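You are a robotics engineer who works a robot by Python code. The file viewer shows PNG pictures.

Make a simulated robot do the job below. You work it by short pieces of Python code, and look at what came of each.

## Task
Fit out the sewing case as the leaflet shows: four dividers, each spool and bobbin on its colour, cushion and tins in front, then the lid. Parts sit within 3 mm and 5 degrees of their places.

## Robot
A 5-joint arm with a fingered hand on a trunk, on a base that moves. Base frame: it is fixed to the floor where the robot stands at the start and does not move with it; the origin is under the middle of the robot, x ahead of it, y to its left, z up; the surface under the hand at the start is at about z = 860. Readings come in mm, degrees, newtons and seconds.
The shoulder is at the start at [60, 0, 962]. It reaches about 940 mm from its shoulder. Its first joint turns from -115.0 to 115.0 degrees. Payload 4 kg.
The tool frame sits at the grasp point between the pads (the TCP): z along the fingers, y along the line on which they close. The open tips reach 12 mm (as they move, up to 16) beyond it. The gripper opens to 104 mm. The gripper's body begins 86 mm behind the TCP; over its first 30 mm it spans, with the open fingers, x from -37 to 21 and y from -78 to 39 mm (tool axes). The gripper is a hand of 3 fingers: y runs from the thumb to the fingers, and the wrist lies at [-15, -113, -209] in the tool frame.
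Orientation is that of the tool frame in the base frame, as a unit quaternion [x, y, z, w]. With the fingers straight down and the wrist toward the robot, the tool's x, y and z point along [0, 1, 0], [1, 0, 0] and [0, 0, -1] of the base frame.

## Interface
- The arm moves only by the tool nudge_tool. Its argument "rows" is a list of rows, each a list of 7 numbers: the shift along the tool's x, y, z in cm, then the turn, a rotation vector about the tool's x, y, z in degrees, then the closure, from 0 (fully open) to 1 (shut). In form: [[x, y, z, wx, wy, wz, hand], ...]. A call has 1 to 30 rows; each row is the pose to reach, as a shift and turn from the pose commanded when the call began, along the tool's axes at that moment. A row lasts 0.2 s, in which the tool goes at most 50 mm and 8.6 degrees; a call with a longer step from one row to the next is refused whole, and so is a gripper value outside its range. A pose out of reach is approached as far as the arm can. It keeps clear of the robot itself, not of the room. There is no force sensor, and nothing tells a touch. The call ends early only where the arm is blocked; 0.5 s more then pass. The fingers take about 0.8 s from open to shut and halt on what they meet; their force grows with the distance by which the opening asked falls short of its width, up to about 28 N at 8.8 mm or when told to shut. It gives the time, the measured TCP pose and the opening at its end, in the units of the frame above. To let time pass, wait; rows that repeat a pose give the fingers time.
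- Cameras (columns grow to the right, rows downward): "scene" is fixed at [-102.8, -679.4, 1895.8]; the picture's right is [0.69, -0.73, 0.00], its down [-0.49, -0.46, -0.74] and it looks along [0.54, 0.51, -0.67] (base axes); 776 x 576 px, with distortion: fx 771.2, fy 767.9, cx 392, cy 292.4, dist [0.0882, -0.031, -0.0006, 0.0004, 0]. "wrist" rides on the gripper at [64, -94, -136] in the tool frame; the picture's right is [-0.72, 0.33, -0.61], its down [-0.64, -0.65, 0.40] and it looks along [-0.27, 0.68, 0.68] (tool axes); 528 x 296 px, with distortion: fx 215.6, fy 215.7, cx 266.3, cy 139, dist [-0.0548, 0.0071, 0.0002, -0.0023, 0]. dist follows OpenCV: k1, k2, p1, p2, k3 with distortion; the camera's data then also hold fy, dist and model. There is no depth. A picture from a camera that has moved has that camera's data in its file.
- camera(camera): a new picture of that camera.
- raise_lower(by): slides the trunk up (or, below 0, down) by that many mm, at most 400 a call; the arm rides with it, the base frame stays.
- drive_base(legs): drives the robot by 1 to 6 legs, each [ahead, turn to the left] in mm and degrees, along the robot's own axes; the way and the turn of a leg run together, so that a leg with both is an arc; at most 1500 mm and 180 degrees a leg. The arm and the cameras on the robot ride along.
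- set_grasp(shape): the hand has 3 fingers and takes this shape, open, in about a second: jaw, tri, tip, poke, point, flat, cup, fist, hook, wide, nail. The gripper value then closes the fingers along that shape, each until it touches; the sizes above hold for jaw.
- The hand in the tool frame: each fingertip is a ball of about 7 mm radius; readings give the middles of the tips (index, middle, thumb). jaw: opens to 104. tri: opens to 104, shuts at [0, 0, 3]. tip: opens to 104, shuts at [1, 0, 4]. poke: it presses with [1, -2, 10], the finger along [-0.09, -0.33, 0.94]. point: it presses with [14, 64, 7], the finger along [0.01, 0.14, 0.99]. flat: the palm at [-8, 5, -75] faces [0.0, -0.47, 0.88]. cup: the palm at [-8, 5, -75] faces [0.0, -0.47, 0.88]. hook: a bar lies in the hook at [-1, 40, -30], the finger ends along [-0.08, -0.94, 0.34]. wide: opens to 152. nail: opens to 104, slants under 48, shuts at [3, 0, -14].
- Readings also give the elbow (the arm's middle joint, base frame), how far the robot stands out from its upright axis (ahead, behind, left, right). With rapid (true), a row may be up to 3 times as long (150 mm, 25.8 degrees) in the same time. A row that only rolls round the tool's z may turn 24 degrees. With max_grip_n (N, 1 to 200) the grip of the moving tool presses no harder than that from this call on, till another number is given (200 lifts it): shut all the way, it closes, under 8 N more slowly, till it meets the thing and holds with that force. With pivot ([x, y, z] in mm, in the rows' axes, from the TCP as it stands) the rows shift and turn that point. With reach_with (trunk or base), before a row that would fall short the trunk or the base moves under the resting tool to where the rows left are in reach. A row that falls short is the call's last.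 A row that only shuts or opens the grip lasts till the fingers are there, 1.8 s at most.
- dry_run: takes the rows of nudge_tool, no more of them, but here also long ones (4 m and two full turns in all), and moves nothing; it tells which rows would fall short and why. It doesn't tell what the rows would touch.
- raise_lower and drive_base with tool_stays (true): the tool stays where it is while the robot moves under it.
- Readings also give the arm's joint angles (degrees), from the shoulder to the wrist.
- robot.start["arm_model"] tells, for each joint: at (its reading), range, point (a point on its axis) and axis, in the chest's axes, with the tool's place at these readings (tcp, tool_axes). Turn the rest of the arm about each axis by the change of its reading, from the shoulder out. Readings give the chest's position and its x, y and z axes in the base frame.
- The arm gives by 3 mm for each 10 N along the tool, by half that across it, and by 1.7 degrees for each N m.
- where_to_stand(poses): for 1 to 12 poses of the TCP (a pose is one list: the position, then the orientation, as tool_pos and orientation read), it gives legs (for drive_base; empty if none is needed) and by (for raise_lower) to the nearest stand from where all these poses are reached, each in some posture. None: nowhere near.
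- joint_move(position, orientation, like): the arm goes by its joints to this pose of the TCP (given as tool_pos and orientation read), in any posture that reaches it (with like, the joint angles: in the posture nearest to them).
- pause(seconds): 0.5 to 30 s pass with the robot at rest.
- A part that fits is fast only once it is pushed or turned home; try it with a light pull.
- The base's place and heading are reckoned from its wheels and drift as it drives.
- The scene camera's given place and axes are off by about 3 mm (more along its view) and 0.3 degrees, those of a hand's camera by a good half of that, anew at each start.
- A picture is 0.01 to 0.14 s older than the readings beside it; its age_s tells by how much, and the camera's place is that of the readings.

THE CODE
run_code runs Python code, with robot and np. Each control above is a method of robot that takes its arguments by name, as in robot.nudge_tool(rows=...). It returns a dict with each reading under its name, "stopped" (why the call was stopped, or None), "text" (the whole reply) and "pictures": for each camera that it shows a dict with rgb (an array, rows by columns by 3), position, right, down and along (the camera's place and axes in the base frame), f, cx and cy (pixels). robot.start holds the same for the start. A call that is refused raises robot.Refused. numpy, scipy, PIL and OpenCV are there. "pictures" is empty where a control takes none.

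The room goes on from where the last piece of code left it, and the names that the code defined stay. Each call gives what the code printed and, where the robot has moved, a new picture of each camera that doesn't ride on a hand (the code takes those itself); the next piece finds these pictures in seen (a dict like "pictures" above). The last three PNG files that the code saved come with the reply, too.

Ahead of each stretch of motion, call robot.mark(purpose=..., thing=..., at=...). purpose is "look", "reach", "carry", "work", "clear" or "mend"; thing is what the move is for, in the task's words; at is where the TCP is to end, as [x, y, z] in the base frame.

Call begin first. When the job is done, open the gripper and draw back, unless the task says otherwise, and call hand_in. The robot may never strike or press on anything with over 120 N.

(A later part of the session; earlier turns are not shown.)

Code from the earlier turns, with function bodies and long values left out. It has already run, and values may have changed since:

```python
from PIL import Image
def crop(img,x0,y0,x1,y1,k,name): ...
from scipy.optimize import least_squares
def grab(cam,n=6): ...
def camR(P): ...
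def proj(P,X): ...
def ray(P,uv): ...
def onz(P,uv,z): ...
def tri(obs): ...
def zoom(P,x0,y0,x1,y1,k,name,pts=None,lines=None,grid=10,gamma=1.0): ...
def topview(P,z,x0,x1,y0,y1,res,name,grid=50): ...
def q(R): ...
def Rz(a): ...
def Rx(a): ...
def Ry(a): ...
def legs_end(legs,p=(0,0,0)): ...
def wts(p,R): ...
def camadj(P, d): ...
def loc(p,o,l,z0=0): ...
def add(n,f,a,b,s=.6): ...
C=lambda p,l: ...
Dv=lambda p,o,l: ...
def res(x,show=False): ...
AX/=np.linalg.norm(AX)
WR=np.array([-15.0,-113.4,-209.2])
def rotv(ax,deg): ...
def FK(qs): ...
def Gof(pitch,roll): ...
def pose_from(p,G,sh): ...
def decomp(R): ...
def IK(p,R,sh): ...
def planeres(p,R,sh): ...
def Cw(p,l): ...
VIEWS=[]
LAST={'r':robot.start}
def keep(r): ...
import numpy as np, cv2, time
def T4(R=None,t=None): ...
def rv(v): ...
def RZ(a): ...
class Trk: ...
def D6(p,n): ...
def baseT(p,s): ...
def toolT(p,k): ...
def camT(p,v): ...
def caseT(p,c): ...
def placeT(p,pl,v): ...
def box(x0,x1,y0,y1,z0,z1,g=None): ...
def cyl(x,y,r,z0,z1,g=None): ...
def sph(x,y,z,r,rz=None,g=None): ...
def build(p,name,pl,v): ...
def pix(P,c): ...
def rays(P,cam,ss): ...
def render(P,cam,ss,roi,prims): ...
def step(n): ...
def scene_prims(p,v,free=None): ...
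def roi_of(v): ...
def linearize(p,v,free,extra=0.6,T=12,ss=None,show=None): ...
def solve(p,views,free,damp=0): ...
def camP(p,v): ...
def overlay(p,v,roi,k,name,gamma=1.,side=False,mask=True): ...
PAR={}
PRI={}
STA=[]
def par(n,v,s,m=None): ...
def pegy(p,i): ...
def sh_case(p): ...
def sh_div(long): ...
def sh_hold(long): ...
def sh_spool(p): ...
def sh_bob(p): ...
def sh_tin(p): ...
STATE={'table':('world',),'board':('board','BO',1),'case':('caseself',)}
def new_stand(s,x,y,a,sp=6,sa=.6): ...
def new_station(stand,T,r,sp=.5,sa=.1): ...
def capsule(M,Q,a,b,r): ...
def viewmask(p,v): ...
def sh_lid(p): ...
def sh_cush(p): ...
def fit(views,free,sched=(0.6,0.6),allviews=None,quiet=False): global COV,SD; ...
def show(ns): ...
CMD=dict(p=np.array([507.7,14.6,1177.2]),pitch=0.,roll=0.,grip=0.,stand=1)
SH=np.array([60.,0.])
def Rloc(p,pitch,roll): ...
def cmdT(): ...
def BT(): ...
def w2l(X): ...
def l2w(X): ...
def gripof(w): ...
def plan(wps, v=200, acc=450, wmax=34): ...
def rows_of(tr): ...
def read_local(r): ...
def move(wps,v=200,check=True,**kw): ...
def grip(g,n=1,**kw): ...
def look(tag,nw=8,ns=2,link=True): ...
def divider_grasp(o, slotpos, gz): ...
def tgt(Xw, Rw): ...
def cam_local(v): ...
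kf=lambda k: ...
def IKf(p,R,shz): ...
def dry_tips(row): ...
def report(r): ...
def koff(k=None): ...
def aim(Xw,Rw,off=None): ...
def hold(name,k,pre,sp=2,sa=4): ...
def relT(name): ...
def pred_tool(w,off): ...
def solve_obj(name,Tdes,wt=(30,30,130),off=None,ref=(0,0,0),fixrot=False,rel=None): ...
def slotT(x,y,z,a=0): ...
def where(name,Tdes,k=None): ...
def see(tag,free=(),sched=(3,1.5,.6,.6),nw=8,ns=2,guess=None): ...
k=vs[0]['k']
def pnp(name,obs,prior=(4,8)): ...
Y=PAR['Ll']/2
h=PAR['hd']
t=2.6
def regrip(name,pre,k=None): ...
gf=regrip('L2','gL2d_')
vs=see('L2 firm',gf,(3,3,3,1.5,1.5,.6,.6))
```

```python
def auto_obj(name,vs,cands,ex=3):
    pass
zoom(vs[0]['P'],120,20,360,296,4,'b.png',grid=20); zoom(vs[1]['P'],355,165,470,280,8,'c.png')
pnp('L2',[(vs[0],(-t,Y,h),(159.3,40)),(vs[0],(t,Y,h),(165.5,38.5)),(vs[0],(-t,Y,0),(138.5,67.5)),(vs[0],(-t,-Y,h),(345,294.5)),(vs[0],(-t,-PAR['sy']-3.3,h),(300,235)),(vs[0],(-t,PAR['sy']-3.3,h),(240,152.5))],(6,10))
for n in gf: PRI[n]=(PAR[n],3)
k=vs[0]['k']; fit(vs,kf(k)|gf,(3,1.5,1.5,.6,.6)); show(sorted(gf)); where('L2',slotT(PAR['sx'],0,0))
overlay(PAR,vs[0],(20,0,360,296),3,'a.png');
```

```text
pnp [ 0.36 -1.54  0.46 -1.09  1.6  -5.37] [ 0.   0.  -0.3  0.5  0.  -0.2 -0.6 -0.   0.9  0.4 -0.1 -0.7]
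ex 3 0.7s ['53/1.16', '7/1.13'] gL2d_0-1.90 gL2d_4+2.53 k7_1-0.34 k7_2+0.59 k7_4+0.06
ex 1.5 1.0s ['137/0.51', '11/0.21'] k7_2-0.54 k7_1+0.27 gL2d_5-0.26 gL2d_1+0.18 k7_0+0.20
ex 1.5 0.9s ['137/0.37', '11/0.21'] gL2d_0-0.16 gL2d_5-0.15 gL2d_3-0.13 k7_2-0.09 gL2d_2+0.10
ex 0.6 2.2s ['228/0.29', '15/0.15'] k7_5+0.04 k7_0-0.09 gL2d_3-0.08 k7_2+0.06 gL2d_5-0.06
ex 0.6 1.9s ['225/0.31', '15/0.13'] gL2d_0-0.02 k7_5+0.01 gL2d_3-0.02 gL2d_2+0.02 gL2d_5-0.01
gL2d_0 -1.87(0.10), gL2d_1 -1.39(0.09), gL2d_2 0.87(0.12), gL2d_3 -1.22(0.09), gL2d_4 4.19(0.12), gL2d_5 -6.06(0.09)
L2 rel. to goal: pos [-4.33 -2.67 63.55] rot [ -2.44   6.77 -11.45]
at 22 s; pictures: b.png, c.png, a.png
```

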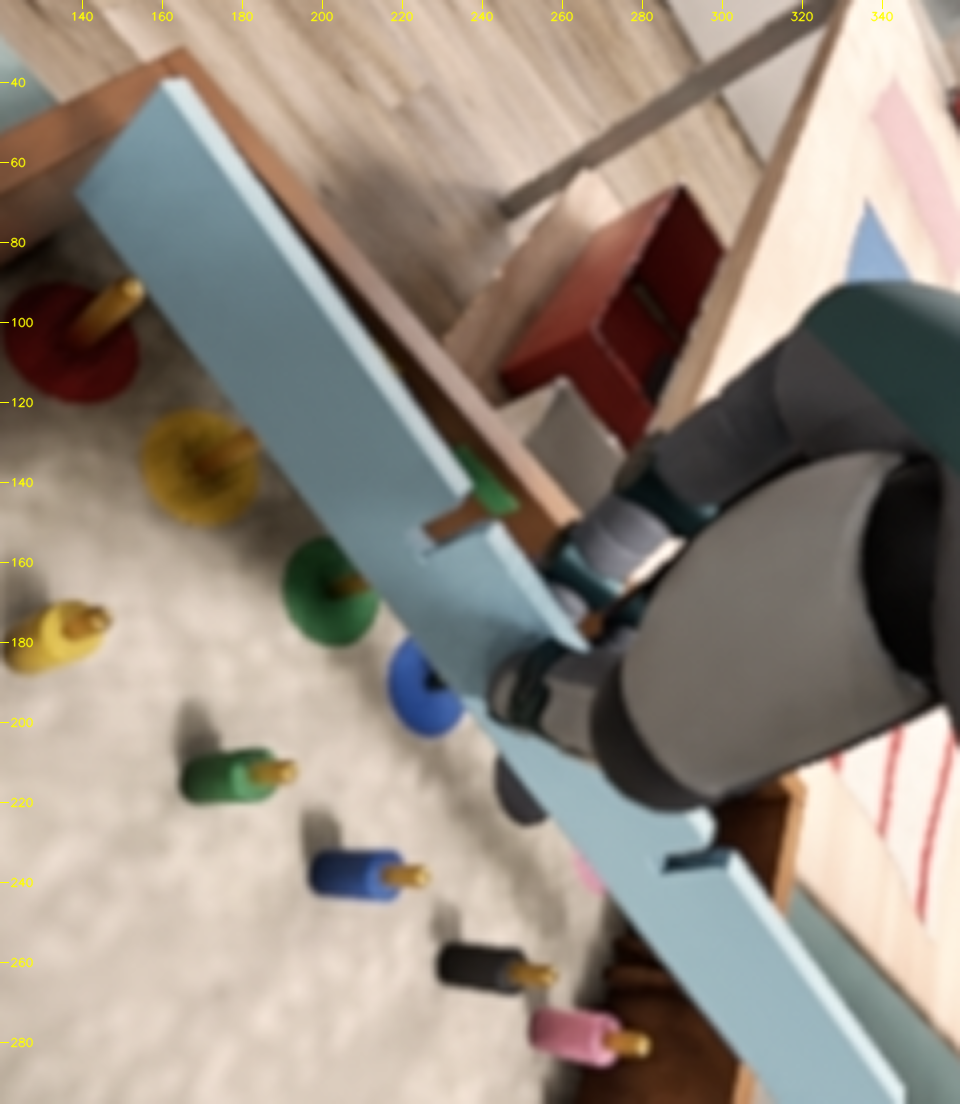

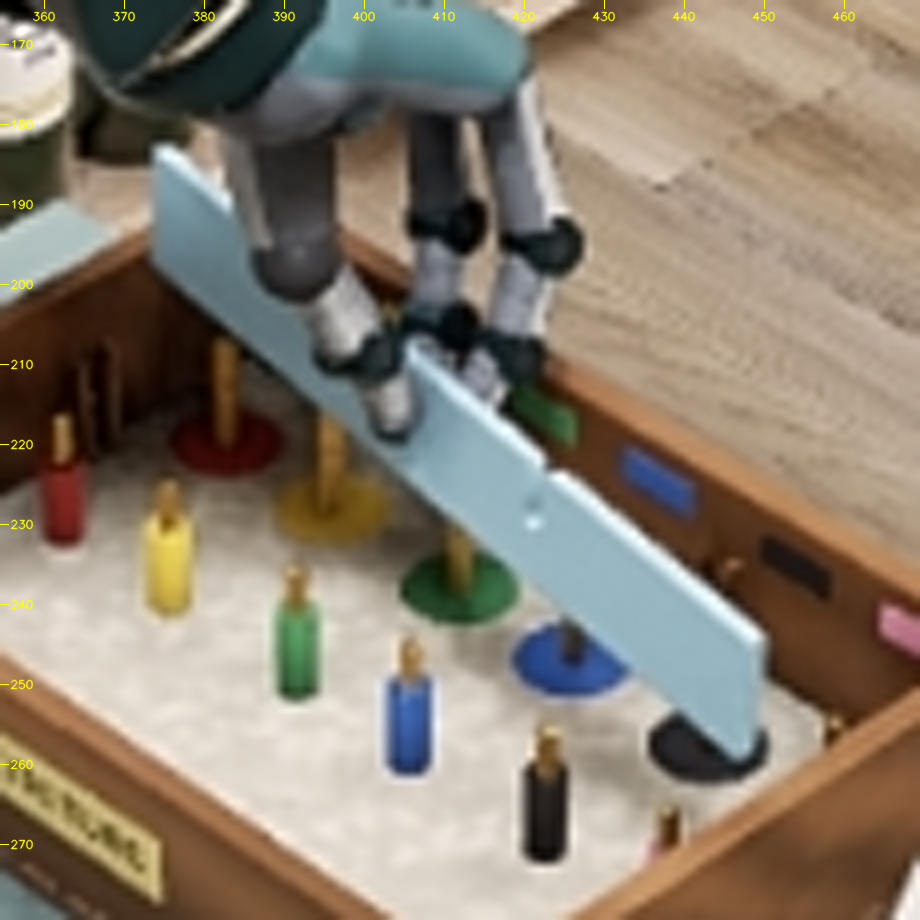

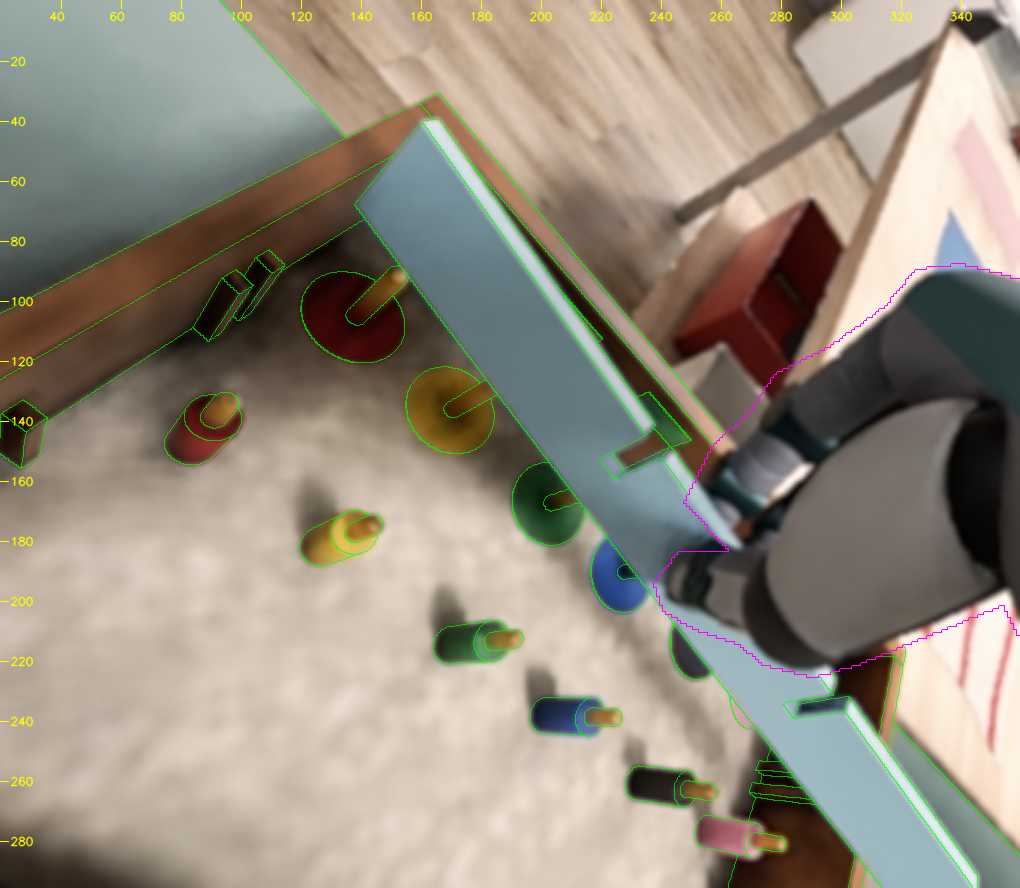

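```python
def tool_for(name,Tdes): return Tdes@np.linalg.inv(relT(name))
def shoulder_line(Tt):
    w=Tt[:3,3]+Tt[:3,:3]@WR; a=Tt[:3,:3]@AX; return w,a[:2]/np.linalg.norm(a[:2])
Tt=tool_for('L2',slotT(PAR['sx'],0,0)); w_,d_=shoulder_line(Tt); print(w_,np.round(decomp(Tt[:3,:3]),2),Tt[:3,3])
for sx in (40,60,80,100): print(sx,w_[1]+(sx-w_[0])*d_[1]/d_[0],IK(Tt[:3,3]+[0,0,65],Tt[:3,:3],(sx,w_[1]+(sx-w_[0])*d_[1]/d_[0],1070)))
SA=camP(PAR,VIEWS[2]); print('foot',onz(SA,(214,541),0),[PAR[n] for n in('TAx','TAy','TAa')])
b0=np.array([PAR['B1x'],PAR['B1y'],PAR['B1a']])
for L in ([[-30,45],[-150,0],[0,-45],[125,0]],[[-120,55],[-60,0],[0,-55],[125,0]],[[-150,50],[0,-80],[140,0]],[[-130,40],[0,-70],[130,10]]):
    e=legs_end(L,b0); print(L,e.round(1),(e[:2]+60*np.array([np.cos(np.radians(e[2])),np.sin(np.radians(e[2]))])).round(1))
```

```text
[ 705.58211921  172.07907609 1087.96795492] [ -3.42   7.9  -14.32] [844.90449383 169.5677815  894.49400492]
40 211.80155560783413 [ -3.4  60.5  43.8  30.8 -14.3 671.9]
60 210.6079394221385 [ -3.4  55.   54.1  25.9 -14.3 652. ]
80 209.41432323644287 [ -3.4  50.5  62.5  22.1 -14.3 632.2]
100 208.22070705074725 [ -3.4  46.5  69.7  18.9 -14.3 612.3]
foot [ 3.65603770e+02  4.19072735e+02 -2.27373675e-13] [np.float64(362.12935299071427), np.float64(425.82986418724306), np.float64(-3.1112793429310983)]
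[[-30, 45], [-150, 0], [0, -45], [125, 0]] [ 3.450e+01  2.975e+02 -2.000e-01] [ 94.5 297.2]
[[-120, 55], [-60, 0], [0, -55], [125, 0]] [ 3.080e+01  3.123e+02 -2.000e-01] [ 90.8 312. ]
[[-150, 50], [0, -80], [140, 0]] [ 32.1 283.3 -30.2] [ 83.9 253.1]
[[-130, 40], [0, -70], [130, 10]] [ 40.6 316.3 -20.2] [ 96.9 295.5]
at 22 s; pictures: none, as the robot has not moved
```

```python
def drive(legs,**kw):
    b0=np.array([PAR['B%d%s'%(CMD['stand'],a)] for a in 'xya']); r0=LAST['r']
    r=robot.drive_base(legs=legs,**kw); LAST['r']=r
    ch=lambda r:T4(np.array(r['chest axes']).T,r['chest position'])
    Tn=baseT(PAR,CMD['stand'])@T4(t=[0,0,r0['chest position'][2]])@np.linalg.inv(ch(r0))@ch(r)
    s=1+max(int(n[1:-1]) for n in PAR if n[0]=='B' and n[1].isdigit()); CMD['stand']=s
    a=np.degrees(np.arctan2(Tn[1,0],Tn[0,0])); new_stand(s,Tn[0,3],Tn[1,3],a,8,.8)
    print('stand',s,'odometry',np.round([Tn[0,3],Tn[1,3],a],2),'asked',legs_end(legs,b0).round(2)); report(r)
    if r['stopped']: print(r['text'])
    return r
def bf(): return {'B%d%s'%(CMD['stand'],a) for a in 'xya'}
def local_wp(Tt,base):
    Bn=T4(RZ(base[2]),[base[0],base[1],0]); Tl=np.linalg.inv(Bn)@Tt; psi,pi,ro=decomp(Tl[:3,:3])
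    return dict(p=Tl[:3,3].copy(),pitch=pi,roll=ro),pose_from(Tl[:3,3],Gof(pi,ro),SH)[1]-psi
Tt=tool_for('L2',slotT(PAR['sx'],0,85))
w,e=local_wp(Tt,(30,208.8,0)); print(w,e)
f=lambda v:(legs_end([[-40,60],[v[0],0],[0,v[1]],[v[2],0]],b0)-[30,208.8,0]); v=least_squares(f,[-200,-60,120]).x; legs=[[-40,60],[round(v[0],1),0],[0,round(v[1],2)],[round(v[2],1),0]]; print(legs)
robot.mark(purpose='mend',thing='long divider',at=Tt[:3,3].round().tolist())
r=move([dict(p=CMD['p']+[0,0,22],blend=12),w],v=160)
r=drive(legs)
vs=see('L2 stand2',bf(),(3,3,1.5,1.5,.6)); gf=regrip('L2','gL2e_')
for v in vs: v['state']=dict(STATE)
k=vs[0]['k']; fit(vs,kf(k)|gf|bf(),(1.5,.6,.6)); show(sorted(gf|bf())); where('L2',slotT(PAR['sx'],0,0))
overlay(PAR,vs[0],(20,0,360,296),3,'a.png');
```

```text
{'p': array([814.90449383, -39.2322185 , 979.49400492]), 'pitch': np.float64(7.899312315530738), 'roll': np.float64(-14.320912977496082)} 0.0013252547298456818
[[-40, 60], [np.float64(-216.4), 0], [0, np.float64(-59.75)], [np.float64(129.1), 0]]
t 24.6  read-cmd [-1.4  0.5  0.9] [ 0.19  0.26 -0.15] fk-cmd [-0.5  1.8 -0.1] w 0.1 chz 1069.8 qc [  3.41  47.2   65.11  22.8  -14.32] dq [-0.11  0.1  -0.31  0.6   0.32]
stand 2 odometry [ 30.47 207.36   0.8 ] asked [ 29.98 208.81   0.  ]
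t 32.8  read-cmd [-0.5  1.4  0.2] [ 0.12 -0.02 -0.03] fk-cmd [0.3 1.7 0. ] w 0.1 chz 1069.1 qc [  3.41  47.16  65.06  22.88 -14.32] dq [-0.11  0.04 -0.06  0.02  0.22]
tiles 167 med shift 1.17 koff [ 0.18  1.16  2.15  0.08  0.09 -0.07] reading [ 0.18  1.16  0.37  0.12 -0.03 -0.07]
ex 1.5 1.2s ['135/1.85', '12/1.16'] B2y-2.76 B2a+0.15 gL2e_5+1.01 k8_4-0.09 gL2e_0-0.79
ex 0.6 2.5s ['215/1.04', '18/0.90'] k8_2-0.34 gL2e_5+1.08 gL2e_3+0.62 gL2e_4+0.89 k8_4+0.09
ex 0.6 2.5s ['215/1.08', '18/0.90'] k8_2-0.48 gL2e_5+0.64 gL2e_4+1.05 B2y-1.10 gL2e_0-0.29
B2a 0.66(0.11), B2x 30.74(0.72), B2y 202.48(1.80), gL2e_0 -1.10(0.63), gL2e_1 -0.24(0.44), gL2e_2 0.69(0.65), gL2e_3 1.26(0.44), gL2e_4 2.77(0.80), gL2e_5 2.73(0.47)
L2 rel. to goal: pos [2.000e-02 4.150e+00 8.689e+01] rot [1.42 2.89 3.35]
at 33 s; pictures: scene, a.png
```

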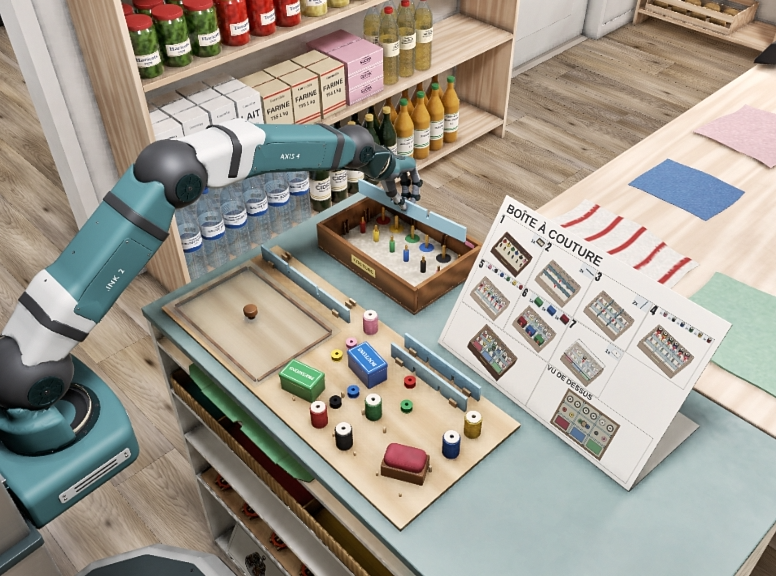

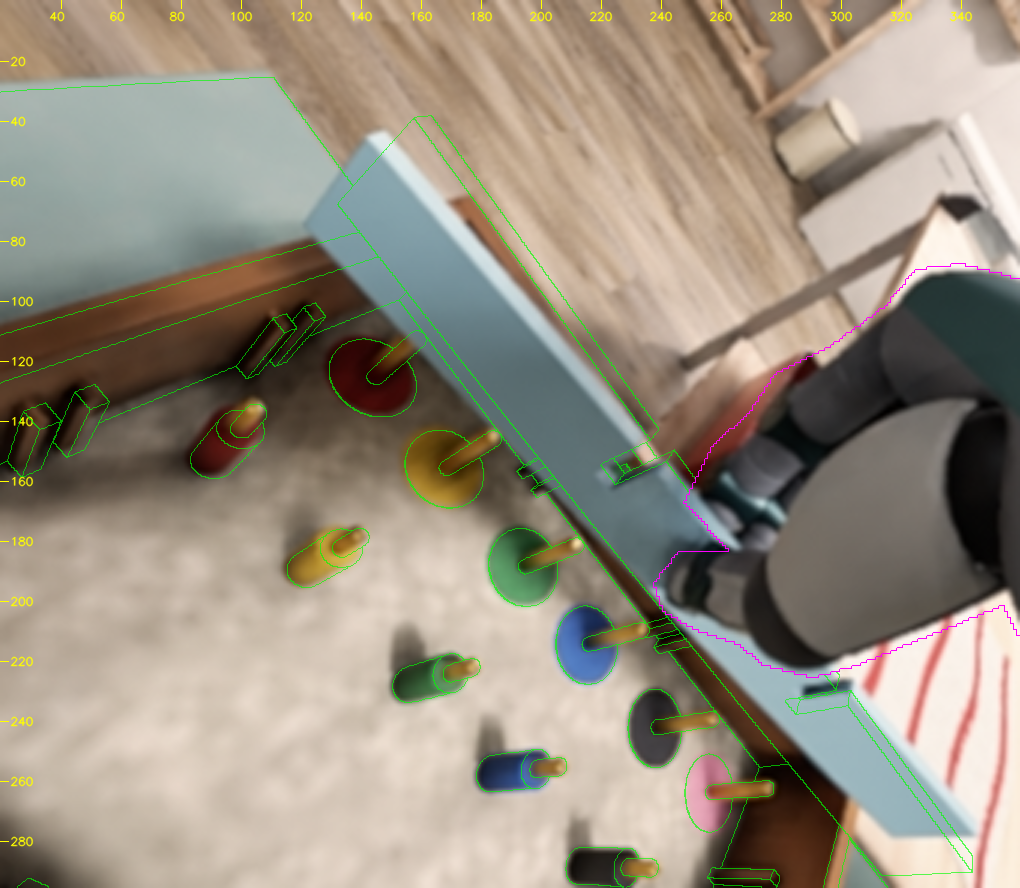

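```python
print(LAST['r']['fingertips'],LAST['r']['width'])
pnp('L2',[(vs[0],(-t,Y,h),(142.3,44.5)),(vs[0],(t,Y,h),(148.5,42.5)),(vs[0],(-t,Y,0),(121,75)),(vs[0],(-t,-Y,h),(344.5,278.3)),(vs[0],(-t,-Y,0),(316.5,278.5))],(6,10))
for n in gf: PRI[n]=(PAR[n],3)
fit(vs,kf(k)|gf|bf(),(3,1.5,1.5,1.5,.6,.6,.6)); show(sorted(gf|bf()|kf(k))); where('L2',slotT(PAR['sx'],0,0))
overlay(PAR,vs[0],(20,0,360,296),3,'a.png'); zoom(vs[1]['P'],345,140,480,270,7,'b.png')
def inhand(N):
    # divider normal & long axis in the tool frame
    print('normal',N[:3,0].round(3),'yaw %.1f lean %.1f'%(np.degrees(np.arcsin(N[0,0])),np.degrees(np.arcsin(N[2,0]))),'tilt %.1f'%np.degrees(np.arcsin(N[2,1])),'tcp in obj',np.linalg.inv(N)[:3,3].round(1))
for v in VIEWS:
    if v['cam']=='wrist' and v['state']['L2'][0]=='held':
        pl=v['state']['L2']; print(v['tag'],v['r']['fingertips']); inhand(pl[2]@D6(PAR,pl[1]))
```

```text
[[5.3, 3.5, 2.8], [-10.5, 4.2, 4.0], [-0.5, -8.9, 1.9]] 0.1
pnp [ 1.63 -0.13 -0.51  0.35 -0.63  7.35] [ 0.1  0.4 -0.   0.4 -0.3 -0.9  0.5 -0.1 -0.3  0.1]
ex 3 0.9s ['53/1.35', '6/1.60'] k8_2-1.18 k8_4-0.11 B2a-0.19 k8_3-0.08 B2y+1.72
ex 1.5 1.6s ['135/0.71', '14/0.32'] k8_2-0.70 gL2e_4+0.28 gL2e_3-0.20 B2x+0.93 gL2e_0-0.18
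ex 1.5 1.4s ['136/0.49', '14/0.26'] k8_2-0.16 k8_3+0.04 B2x+0.29 k8_4+0.02 gL2e_4+0.03
ex 1.5 1.3s ['136/0.44', '14/0.23'] B2a-0.02 k8_3+0.01 B2y+0.18 B2x+0.06 k8_4+0.00
ex 0.6 2.8s ['222/0.35', '20/0.09'] gL2e_2+0.38 k8_2-0.22 gL2e_4-0.30 gL2e_0-0.24 k8_4+0.05
ex 0.6 2.4s ['223/0.30', '20/0.09'] k8_2-0.05 gL2e_5+0.03 gL2e_3+0.04 gL2e_1-0.01 k8_4+0.01
ex 0.6 2.6s ['223/0.31', '20/0.10'] k8_3-0.01 gL2e_2+0.02 gL2e_0-0.01 gL2e_1-0.01 k8_4-0.01
B2a 0.49(0.10), B2x 32.12(0.71), B2y 203.53(1.63), gL2e_0 0.90(0.10), gL2e_1 -0.32(0.07), gL2e_2 -0.07(0.12), gL2e_3 0.41(0.08), gL2e_4 -0.47(0.11), gL2e_5 7.51(0.07), k8_0 0.20(0.70), k8_1 1.13(0.70), k8_2 -1.08(0.08), k8_3 0.15(0.04), k8_4 0.08(0.06), k8_5 -0.06(0.10)
L2 rel. to goal: pos [ 3.38  2.78 83.82] rot [ 0.56 -0.4   7.94]
L2 gripped [[5.8, 5.1, 2.6], [-11.1, 4.1, 4.7], [-0.3, -10.1, 1.8]]
normal [-0.016  0.996 -0.089] yaw -0.9 lean -5.1 tilt -12.0 tcp in obj [ 2.2  9.7 26.5]
L2 over case [[5.8, 5.1, 2.6], [-11.1, 4.1, 4.7], [0.1, -10.6, 1.9]]
normal [-0.065  0.998  0.009] yaw -3.7 lean 0.5 tilt -11.6 tcp in obj [ 1.6  9.1 26.8]
L2 eased [[5.3, 6.7, 3.8], [-11.1, 4.1, 4.7], [-0.7, -10.1, 3.4]]
normal [-0.083  0.995  0.061] yaw -4.8 lean 3.5 tilt -10.4 tcp in obj [ 1.6  9.4 27.4]
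L2 firm [[4.0, 6.0, 3.7], [-14.1, 2.2, 3.0], [0.0, -8.3, 2.4]]
normal [-0.173  0.973  0.15 ] yaw -10.0 lean 8.6 tilt -8.6 tcp in obj [ 0.4 10.5 26.9]
L2 stand2 [[5.3, 3.5, 2.8], [-10.5, 4.2, 4.0], [-0.5, -8.9, 1.9]]
normal [-0.047  0.992  0.121] yaw -2.7 lean 7.0 tilt -10.0 tcp in obj [ 1.2 10.9 26.9]
at 33 s; pictures: a.png, b.png
```

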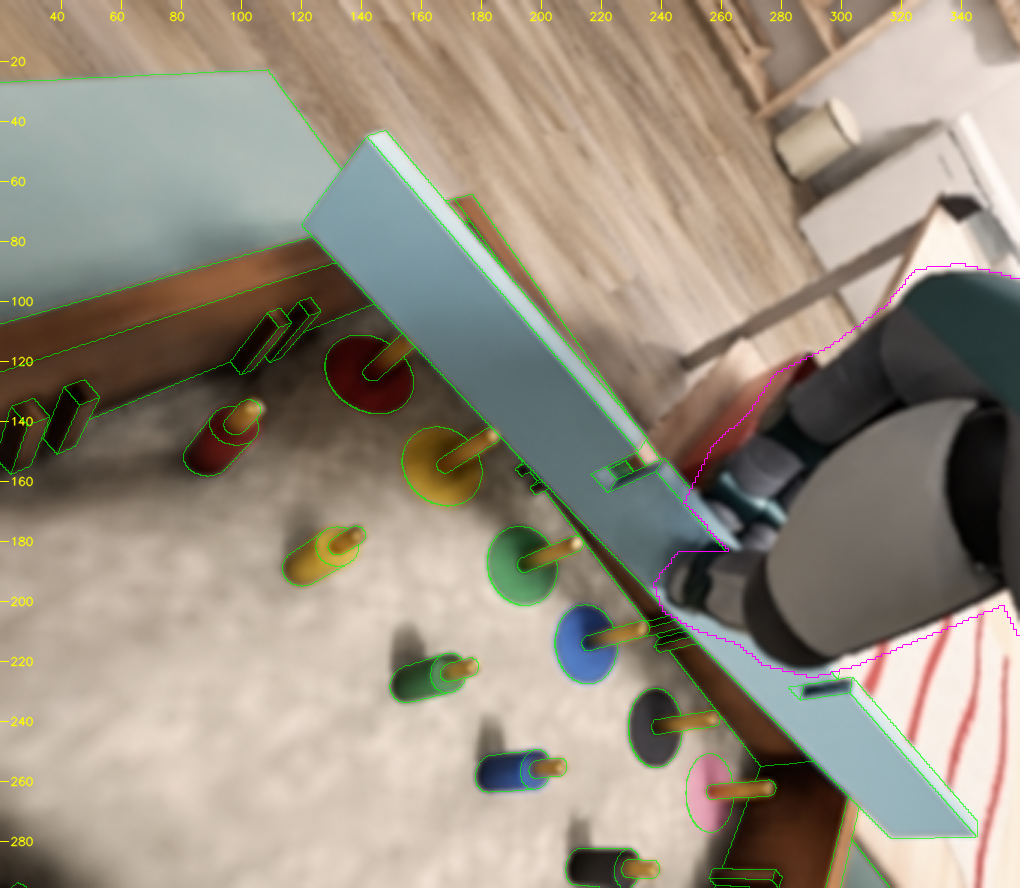

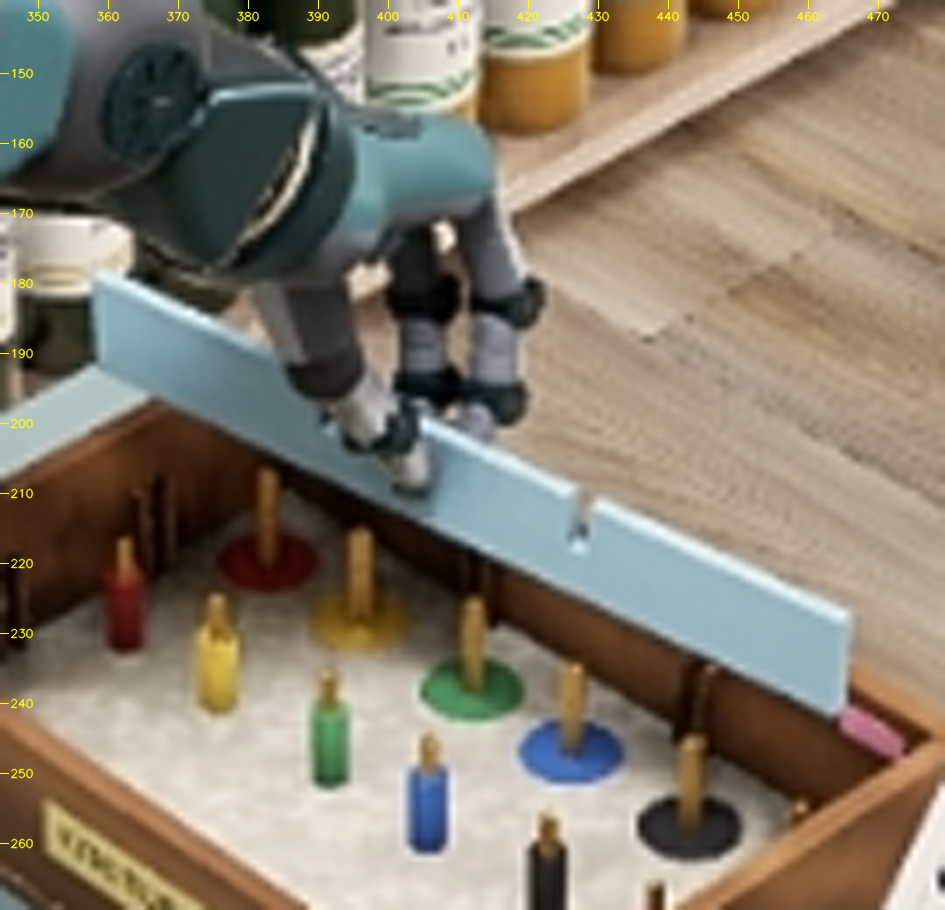

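```python
def resee(name,tag,sched=(3,1.5,1.5,.6,.6),free=(),**kw):
    n=0
    while 'g%s%d_0'%(name,n) in PAR: n+=1
    gf=regrip(name,'g%s%d_'%(name,n)); vs=see(tag,gf|set(free),sched,**kw); print('in-hand change',np.round([PAR[n] for n in sorted(gf)],2)); return vs
r=robot.pause(seconds=2); LAST['r']=r; report(r); print(r['fingertips'])
vs=resee('L2','L2 settle'); where('L2',slotT(PAR['sx'],0,0)); inhand(relT('L2'))
```

```text
t 34.8  read-cmd [1.3 2.5 1.5] [ 0.12  0.02 -0.07] fk-cmd [0.3 1.7 1.1] w 0.1 chz 1070.2 qc [  3.41  47.22  65.13  22.75 -14.32] dq [-0.11 -0.02 -0.13  0.15  0.22]
[[5.3, 3.5, 2.8], [-10.5, 4.2, 4.0], [-0.5, -8.9, 1.9]]
tiles 222 med shift 0.30 koff [-0.41  1.58 -0.42  0.18  0.05 -0.03] reading [ 0.37  1.78  1.21  0.15 -0.01 -0.04]
in-hand change [ 0.04  0.   -0.05 -0.    0.01 -0.01]
L2 rel. to goal: pos [ 2.8   3.21 84.43] rot [ 0.58 -0.41  7.96]
normal [-0.047  0.992  0.121] yaw -2.7 lean 7.0 tilt -10.0 tcp in obj [ 1.1 10.9 26.9]
at 35 s; pictures: scene
```

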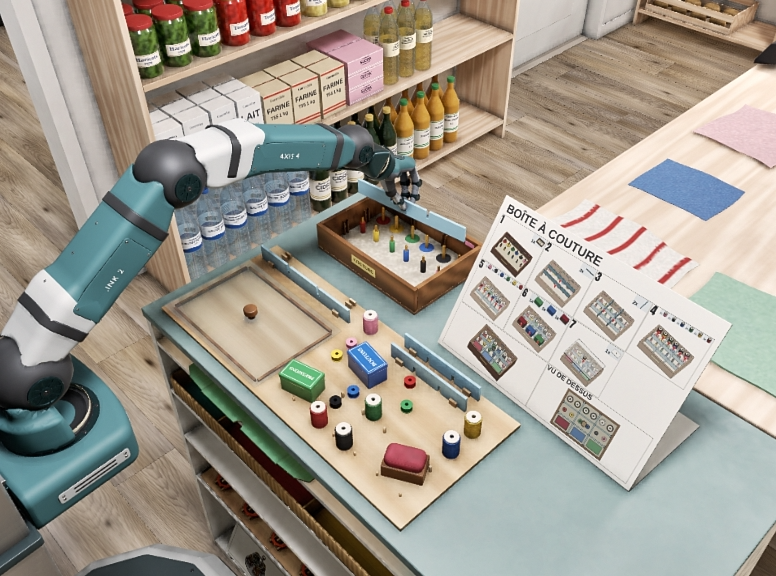

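```python
def base_now(): return np.array([PAR['B%d%s'%(CMD['stand'],a)] for a in 'xya'])
Tt=tool_for('L2',slotT(PAR['sx'],0,0)); w_,d_=shoulder_line(Tt); print(np.round(decomp(Tt[:3,:3]),2))
sx=92; goal=np.array([sx-60,w_[1]+(sx-w_[0])*d_[1]/d_[0],0]); b0=base_now()
f=lambda v:(legs_end([[v[0],0],[0,60],[v[1],0],[73,v[2]]],b0)-goal); v=least_squares(f,[-110,98,-60]).x.round(1).tolist(); legs=[[v[0],0],[0,60],[v[1],0],[73,v[2]]]; print(goal,legs)
robot.mark(purpose='mend',thing='long divider',at=(Tt[:3,3]+[0,0,62]).round().tolist())
r=drive(legs)
robot.mark(purpose='carry',thing='long divider',at=Tt[:3,3].round().tolist())
w,e=solve_obj('L2',slotT(PAR['sx'],0,66),off=np.array([0,1.5,-.5,.1,0,0])); print(w,e)
r=move([dict(p=np.r_[w['p'][:2],CMD['p'][2]-5],pitch=w['pitch'],roll=w['roll'],blend=12),w],v=140); print(r['fingertips'])
vs=resee('L2','L2 stand3',(3,3,3,1.5,1.5,1.5,.6,.6),bf()); show(sorted(bf())); where('L2',slotT(PAR['sx'],0,0)); inhand(relT('L2'))
overlay(PAR,vs[0],(20,0,360,296),3,'a.png');
```

```text
[-11.36   7.46 -14.94]
[ 32.         315.85287704   0.        ] [[-104.5, 0], [0, 60], [89.8, 0], [73, -60.5]]
stand 3 odometry [ 34.79 313.41  -1.53] asked [ 3.2030e+01  3.1587e+02 -1.0000e-02]
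t 41.9  read-cmd [-0.1  0.9  0.1] [0.27 0.04 0.  ] fk-cmd [ 0.3  1.7 -1.2] w 0.1 chz 1068.6 qc [  3.41  47.13  65.03  22.94 -14.32] dq [-0.11  0.17 -0.13  0.06  0.22]
{'p': array([ 814.36524089, -123.33334134,  961.07358376]), 'pitch': np.float64(7.480541177619964), 'roll': np.float64(-14.774078981538793)} [ 0.21 -0.03  0.01]
t 43.6  read-cmd [ 0.2  1.4 -0.9] [ 0.14  0.09 -0.06] fk-cmd [-0.1  3.  -1.7] w 0.1 chz 1068.6 qc [  9.7   50.22  62.32  22.98 -14.77] dq [-0.2   0.08  0.08  0.02  0.27]
[[7.7, 4.0, 2.9], [-10.8, 2.8, 4.2], [-0.1, -8.3, 2.4]]
tiles 229 med shift 0.35 koff [-0.01  2.43 -0.53  0.22  0.01  0.06] reading [ 0.01  2.41 -0.9   0.22  0.07  0.06]
in-hand change [ 0.49  1.04 -0.2   0.06 -0.05 -0.77]
B3a -1.53(0.10), B3x 32.24(0.75), B3y 315.37(1.59)
L2 rel. to goal: pos [-2.21  3.85 65.76] rot [ 0.39 -0.06 -0.7 ]
normal [-0.06   0.991  0.123] yaw -3.4 lean 7.1 tilt -10.0 tcp in obj [ 0.5  9.9 27.1]
at 44 s; pictures: scene, a.png
```

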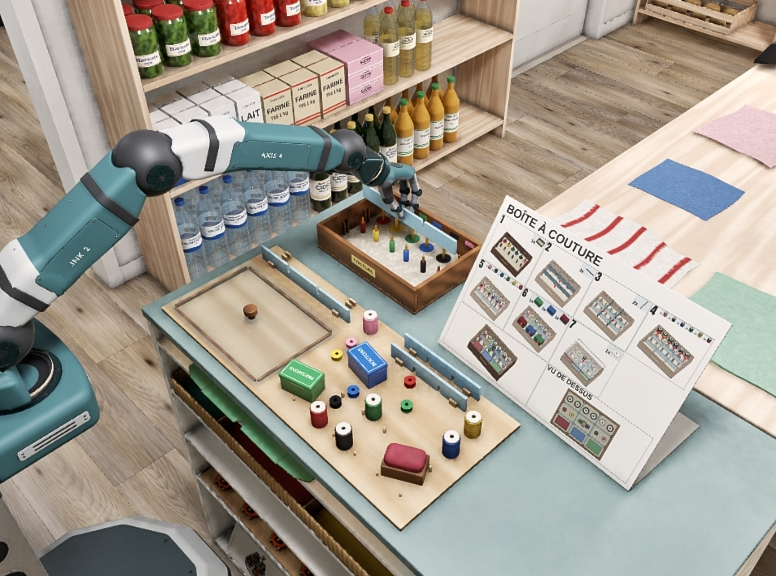

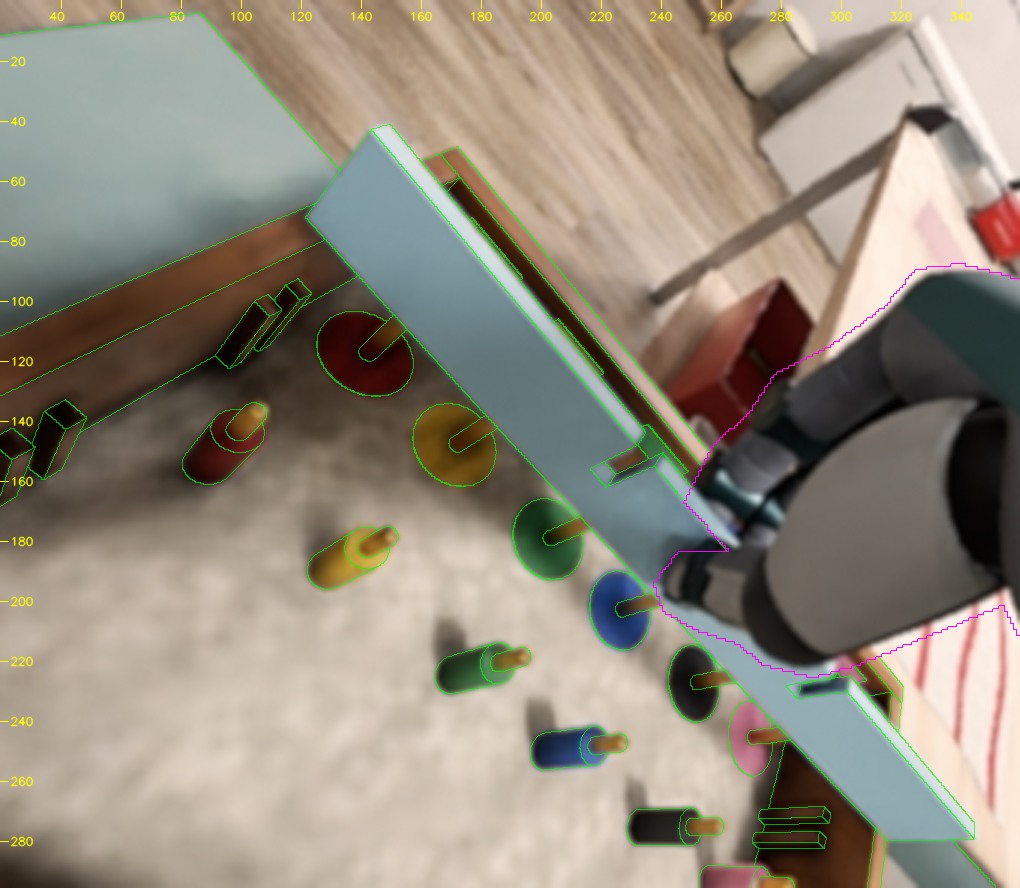

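```python
def ends(name,Tdes):
    E=where(name,Tdes); Yh=(PAR['Ll'] if name[0]=='L' else PAR['Ls'])/2
    print('  bottom ends',np.round((E@[0,Yh,0,1])[:3]-[0,Yh,0],2),np.round((E@[0,-Yh,0,1])[:3]+[0,Yh,0],2),' top ends',np.round((E@[0,Yh,34,1])[:3]-[0,Yh,34],2),np.round((E@[0,-Yh,34,1])[:3]+[0,Yh,-34],2)); return E
w,e=solve_obj('L2',slotT(PAR['sx'],0,60),wt=(15,30,200)); print(w,e)
r=move([w],v=40); print(r['fingertips'])
vs=resee('L2','L2 rim',(1.5,1.5,.6,.6)); ends('L2',slotT(PAR['sx'],0,0)); inhand(relT('L2'))
```

```text
{'p': array([ 816.38127759, -126.83784018,  955.16850253]), 'pitch': np.float64(7.52095637055731), 'roll': np.float64(-15.992155748416495)} [-0.46  0.02 -0.  ]
t 44.4  read-cmd [-0.9  3.1  1.3] [ 0.21 -0.05 -0.07] fk-cmd [0.3 2.7 0.8] w 0.1 chz 1068.6 qc [  9.87  51.12  61.66  22.7  -15.99] dq [-0.17 -0.12  0.14 -0.1   0.49]
[[7.7, 4.0, 2.9], [-10.8, 2.8, 4.2], [-0.1, -8.3, 2.4]]
tiles 223 med shift 0.33 koff [-0.33  2.1  -0.03  0.31 -0.11 -0.19] reading [ 0.02  2.38  0.87  0.3  -0.05 -0.21]
in-hand change [-0.03  0.06  0.    0.11  0.06  0.07]
L2 rel. to goal: pos [-0.32 -0.23 60.49] rot [-0.25 -0.04 -0.18]
  bottom ends [ 0.09 -0.23 59.89] [-0.74 -0.23 61.09]  top ends [ 0.07 -0.08 59.89] [-0.77 -0.08 61.09]
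normal [-0.059  0.991  0.124] yaw -3.4 lean 7.1 tilt -10.1 tcp in obj [ 0.5  9.9 27.1]
at 44 s; pictures: scene
```

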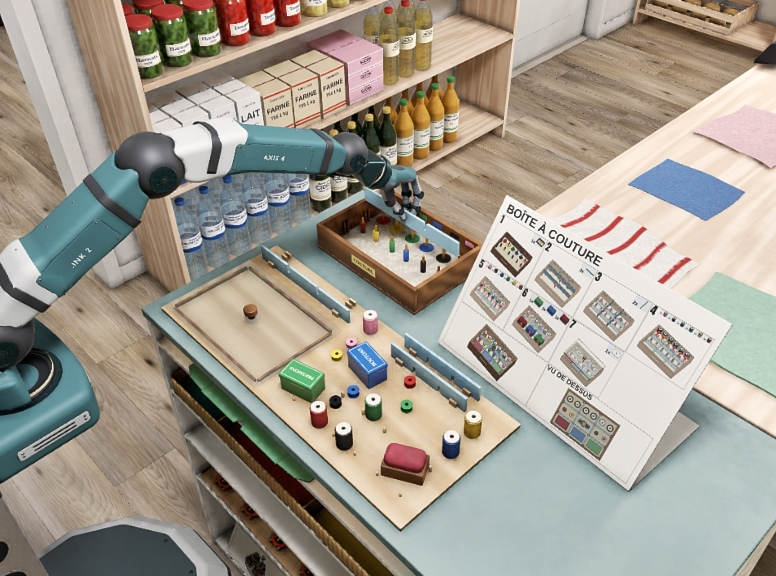

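```python
w,e=solve_obj('L2',slotT(PAR['sx'],0,51),wt=(15,30,200)); print(w,e)
r=move([w],v=30); print(r['fingertips'])
vs=resee('L2','L2 in',(1.5,.6,.6)); ends('L2',slotT(PAR['sx'],0,0)); inhand(relT('L2'))
zoom(vs[0]['P'],80,30,200,150,6,'a.png',gamma=.55)
```

```text
{'p': array([ 816.7108575 , -126.55622868,  945.654555  ]), 'pitch': np.float64(7.481632755657283), 'roll': np.float64(-16.189591070840887)} [-0.39  0.01 -0.  ]
t 45.2  read-cmd [-0.6  2.3  0.1] [ 0.34 -0.12 -0.24] fk-cmd [-0.4  2.5 -1.3] w 0.1 chz 1068.6 qc [  9.83  51.83  61.94  21.75 -16.19] dq [-0.13 -0.03  0.26 -0.15  0.69]
[[7.7, 4.0, 2.9], [-10.8, 2.8, 4.2], [-0.1, -8.3, 2.4]]
tiles 221 med shift 0.29 koff [-0.13  2.1  -1.08  0.5  -0.17 -0.35] reading [-0.41  2.15 -0.27  0.49 -0.01 -0.36]
in-hand change [-0.1   0.08  0.02 -0.02  0.2  -0.04]
L2 rel. to goal: pos [ 0.1   0.19 49.93] rot [-0.21  0.17 -0.2 ]
  bottom ends [ 0.56  0.18 49.44] [-0.37  0.19 50.42]  top ends [ 0.67  0.31 49.44] [-0.27  0.31 50.42]
normal [-0.059  0.99   0.127] yaw -3.4 lean 7.3 tilt -10.1 tcp in obj [ 0.5  9.8 27.1]
at 45 s; pictures: scene, a.png
```

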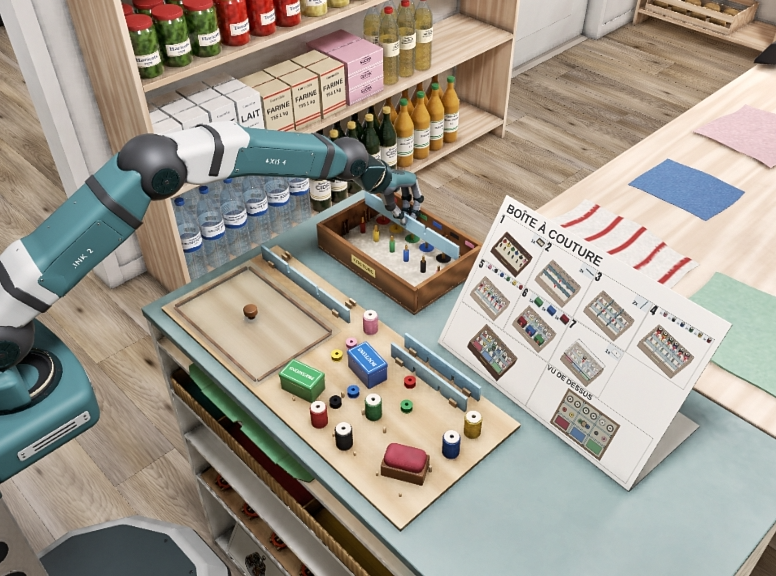

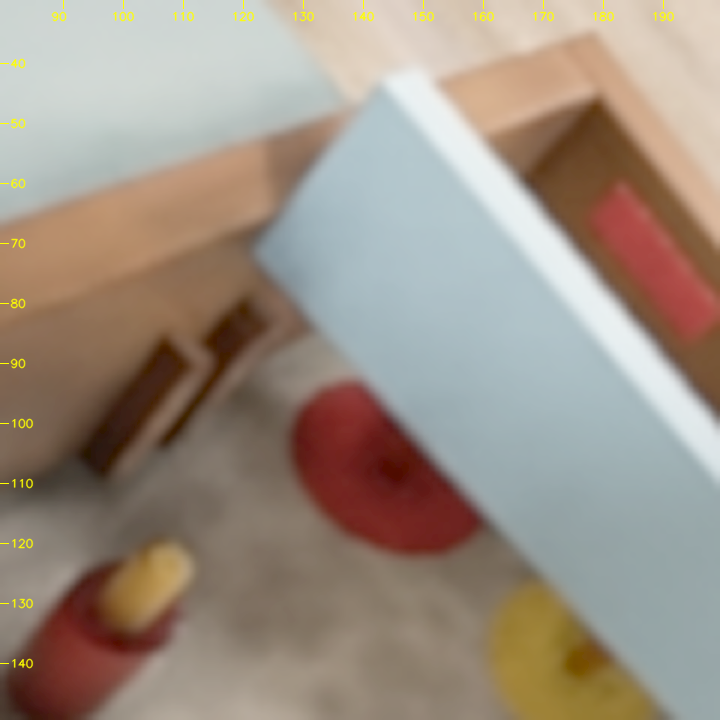

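```python
w,e=solve_obj('L2',slotT(PAR['sx'],0,37),wt=(15,30,200)); print(w,e)
w['roll']=CMD['roll']-.1
r=move([w],v=30); print(r['fingertips'])
vs=resee('L2','L2 ribs',(1.5,.6,.6)); ends('L2',slotT(PAR['sx'],0,0)); inhand(relT('L2'))
a=zoom(vs[0]['P'],90,40,160,110,9,None,gamma=.55); b=zoom(vs[0]['P'],270,226,340,296,9,None,gamma=.55); Image.fromarray(np.concatenate([a,b],1)).save('a.png')
a=overlay(PAR,vs[0],(90,40,160,110),9,None,gamma=.55); b=overlay(PAR,vs[0],(270,226,340,296),9,None,gamma=.55); Image.fromarray(np.concatenate([a,b],1)).save('b.png')
```

```text
{'p': array([ 816.50284066, -126.63152249,  932.6873914 ]), 'pitch': np.float64(7.664466432343543), 'roll': np.float64(-16.461370389740846)} [-0.42  0.02 -0.  ]
t 46.3  read-cmd [-0.4  1.8 -0.6] [ 0.18 -0.02 -0.07] fk-cmd [-0.3  2.1 -1.4] w 0.1 chz 1068.6 qc [  9.84  52.59  62.78  19.96 -16.29] dq [-0.14  0.01  0.22 -0.16  0.19]
[[7.7, 4.0, 2.9], [-10.8, 2.8, 4.2], [0.4, -7.9, 1.9]]
tiles 238 med shift 0.35 koff [-0.29  1.73 -1.5   0.15 -0.14  0.03] reading [-0.22  1.47 -0.59  0.14  0.03 -0.  ]
in-hand change [-0.06  0.04  0.08 -0.23 -0.07 -0.42]
L2 rel. to goal: pos [-0.16 -0.45 36.7 ] rot [-0.88 -0.05 -0.17]
  bottom ends [ 0.24 -0.47 34.63] [-0.56 -0.44 38.77]  top ends [ 0.21  0.05 34.62] [-0.59  0.09 38.76]
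normal [-0.066  0.99   0.127] yaw -3.8 lean 7.3 tilt -9.8 tcp in obj [ 0.5  9.7 27.1]
at 46 s; pictures: scene, a.png, b.png
```

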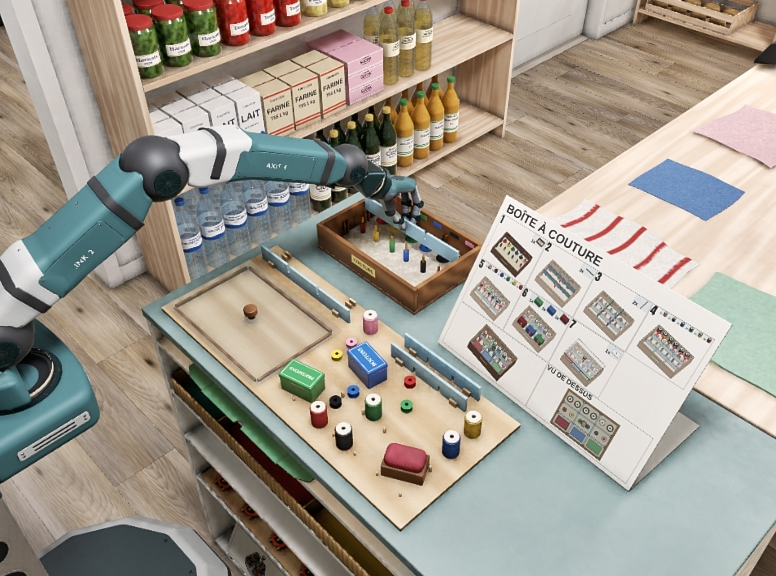

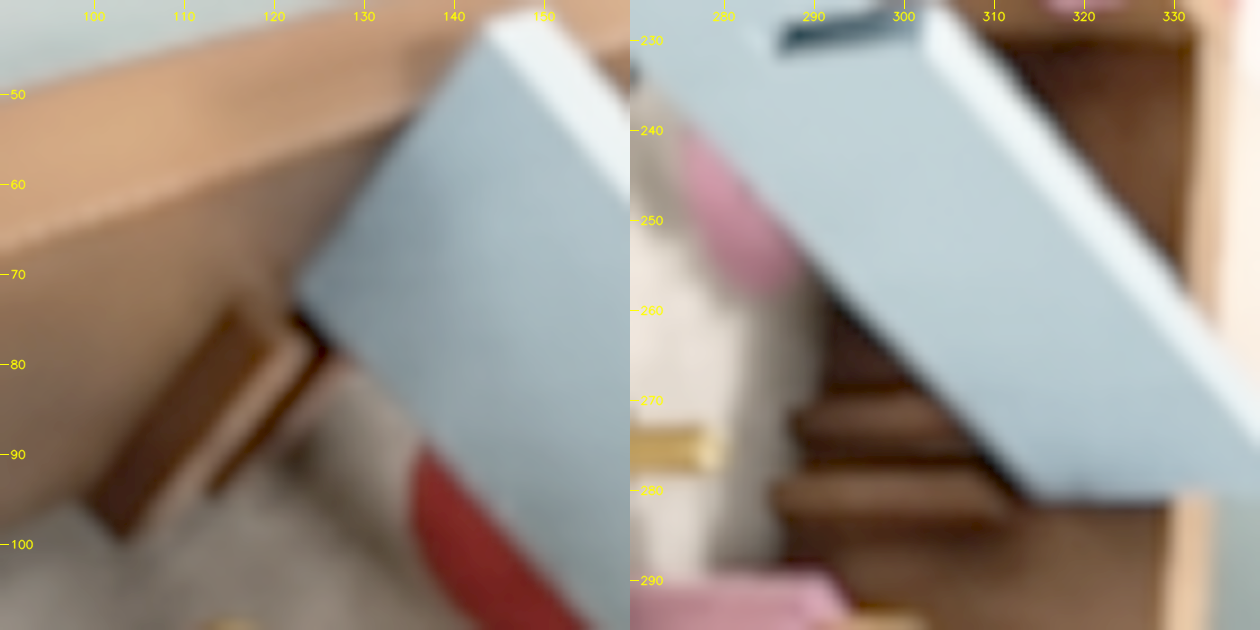

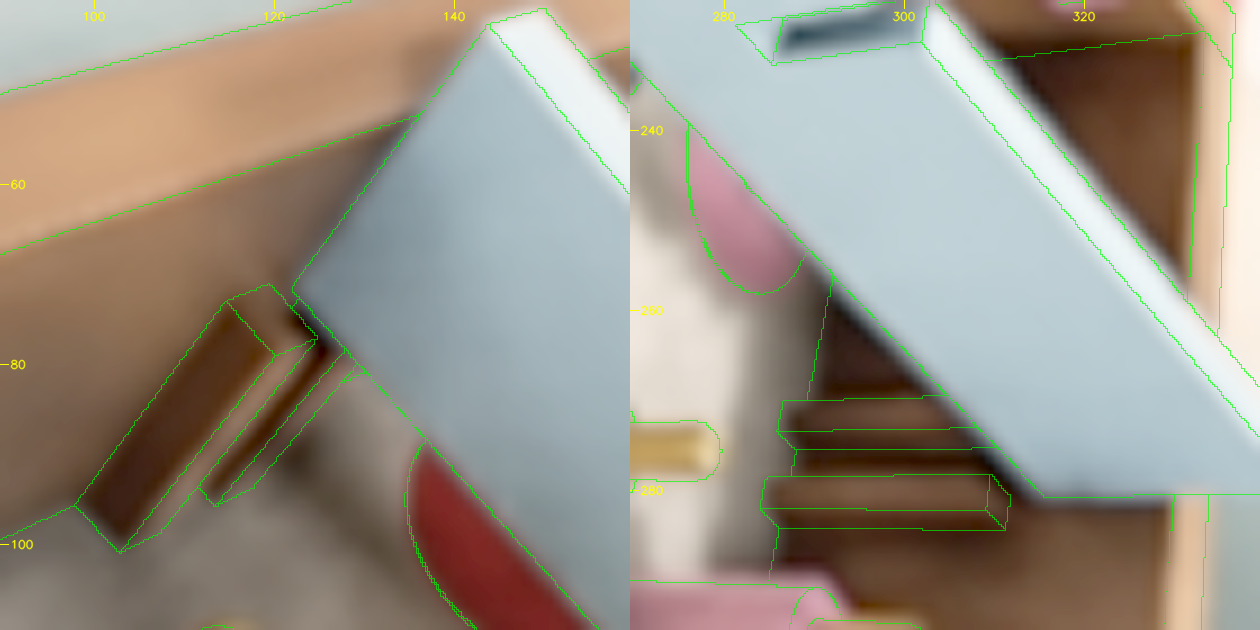

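```python
w,e=solve_obj('L2',slotT(PAR['sx'],0,27),fixrot=True); print(w,e)
r=move([dict(p=np.r_[w['p'][:2],CMD['p'][2]-1.5],blend=1),w],v=20); print(r['fingertips'])
vs=resee('L2','L2 slot',(3,1.5,.6,.6)); ends('L2',slotT(PAR['sx'],0,0)); inhand(relT('L2'))
a=overlay(PAR,vs[0],(90,30,170,110),8,None,gamma=.55); b=overlay(PAR,vs[0],(270,216,350,296),8,None,gamma=.55); Image.fromarray(np.concatenate([a,b],1)).save('b.png')
```

```text
{'p': array([ 816.67366251, -126.18417997,  922.99132897]), 'pitch': np.float64(7.6644663776494895), 'roll': np.float64(-16.28959144659095)} [-0.88 -0.05 -0.13]
t 47.3  read-cmd [1.  1.5 0.5] [0.16 0.17 0.05] fk-cmd [ 0.1  2.9 -1.5] w 0.1 chz 1068.6 qc [  9.8   53.33  63.06  18.94 -16.29] dq [-0.2   0.17 -0.16  0.26  0.09]
[[5.9, 3.3, 1.7], [-9.6, 2.5, 3.7], [0.4, -7.9, 1.9]]
tiles 241 med shift 0.30 koff [-0.04  1.78 -0.94  0.2   0.02  0.1 ] reading [ 0.25  2.18 -0.68  0.11  0.22  0.13]
in-hand change [-0.12 -0.28  0.28 -0.95  0.21  0.06]
L2 rel. to goal: pos [ 0.07 -0.2  27.84] rot [-1.79  0.32  0.  ]
  bottom ends [ 0.06 -0.26 23.63] [ 0.09 -0.13 32.04]  top ends [ 0.25  0.8  23.62] [ 0.28  0.93 32.02]
normal [-0.064  0.989  0.131] yaw -3.7 lean 7.5 tilt -8.9 tcp in obj [ 0.6  9.5 26.9]
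at 47 s; pictures: scene, b.png
```

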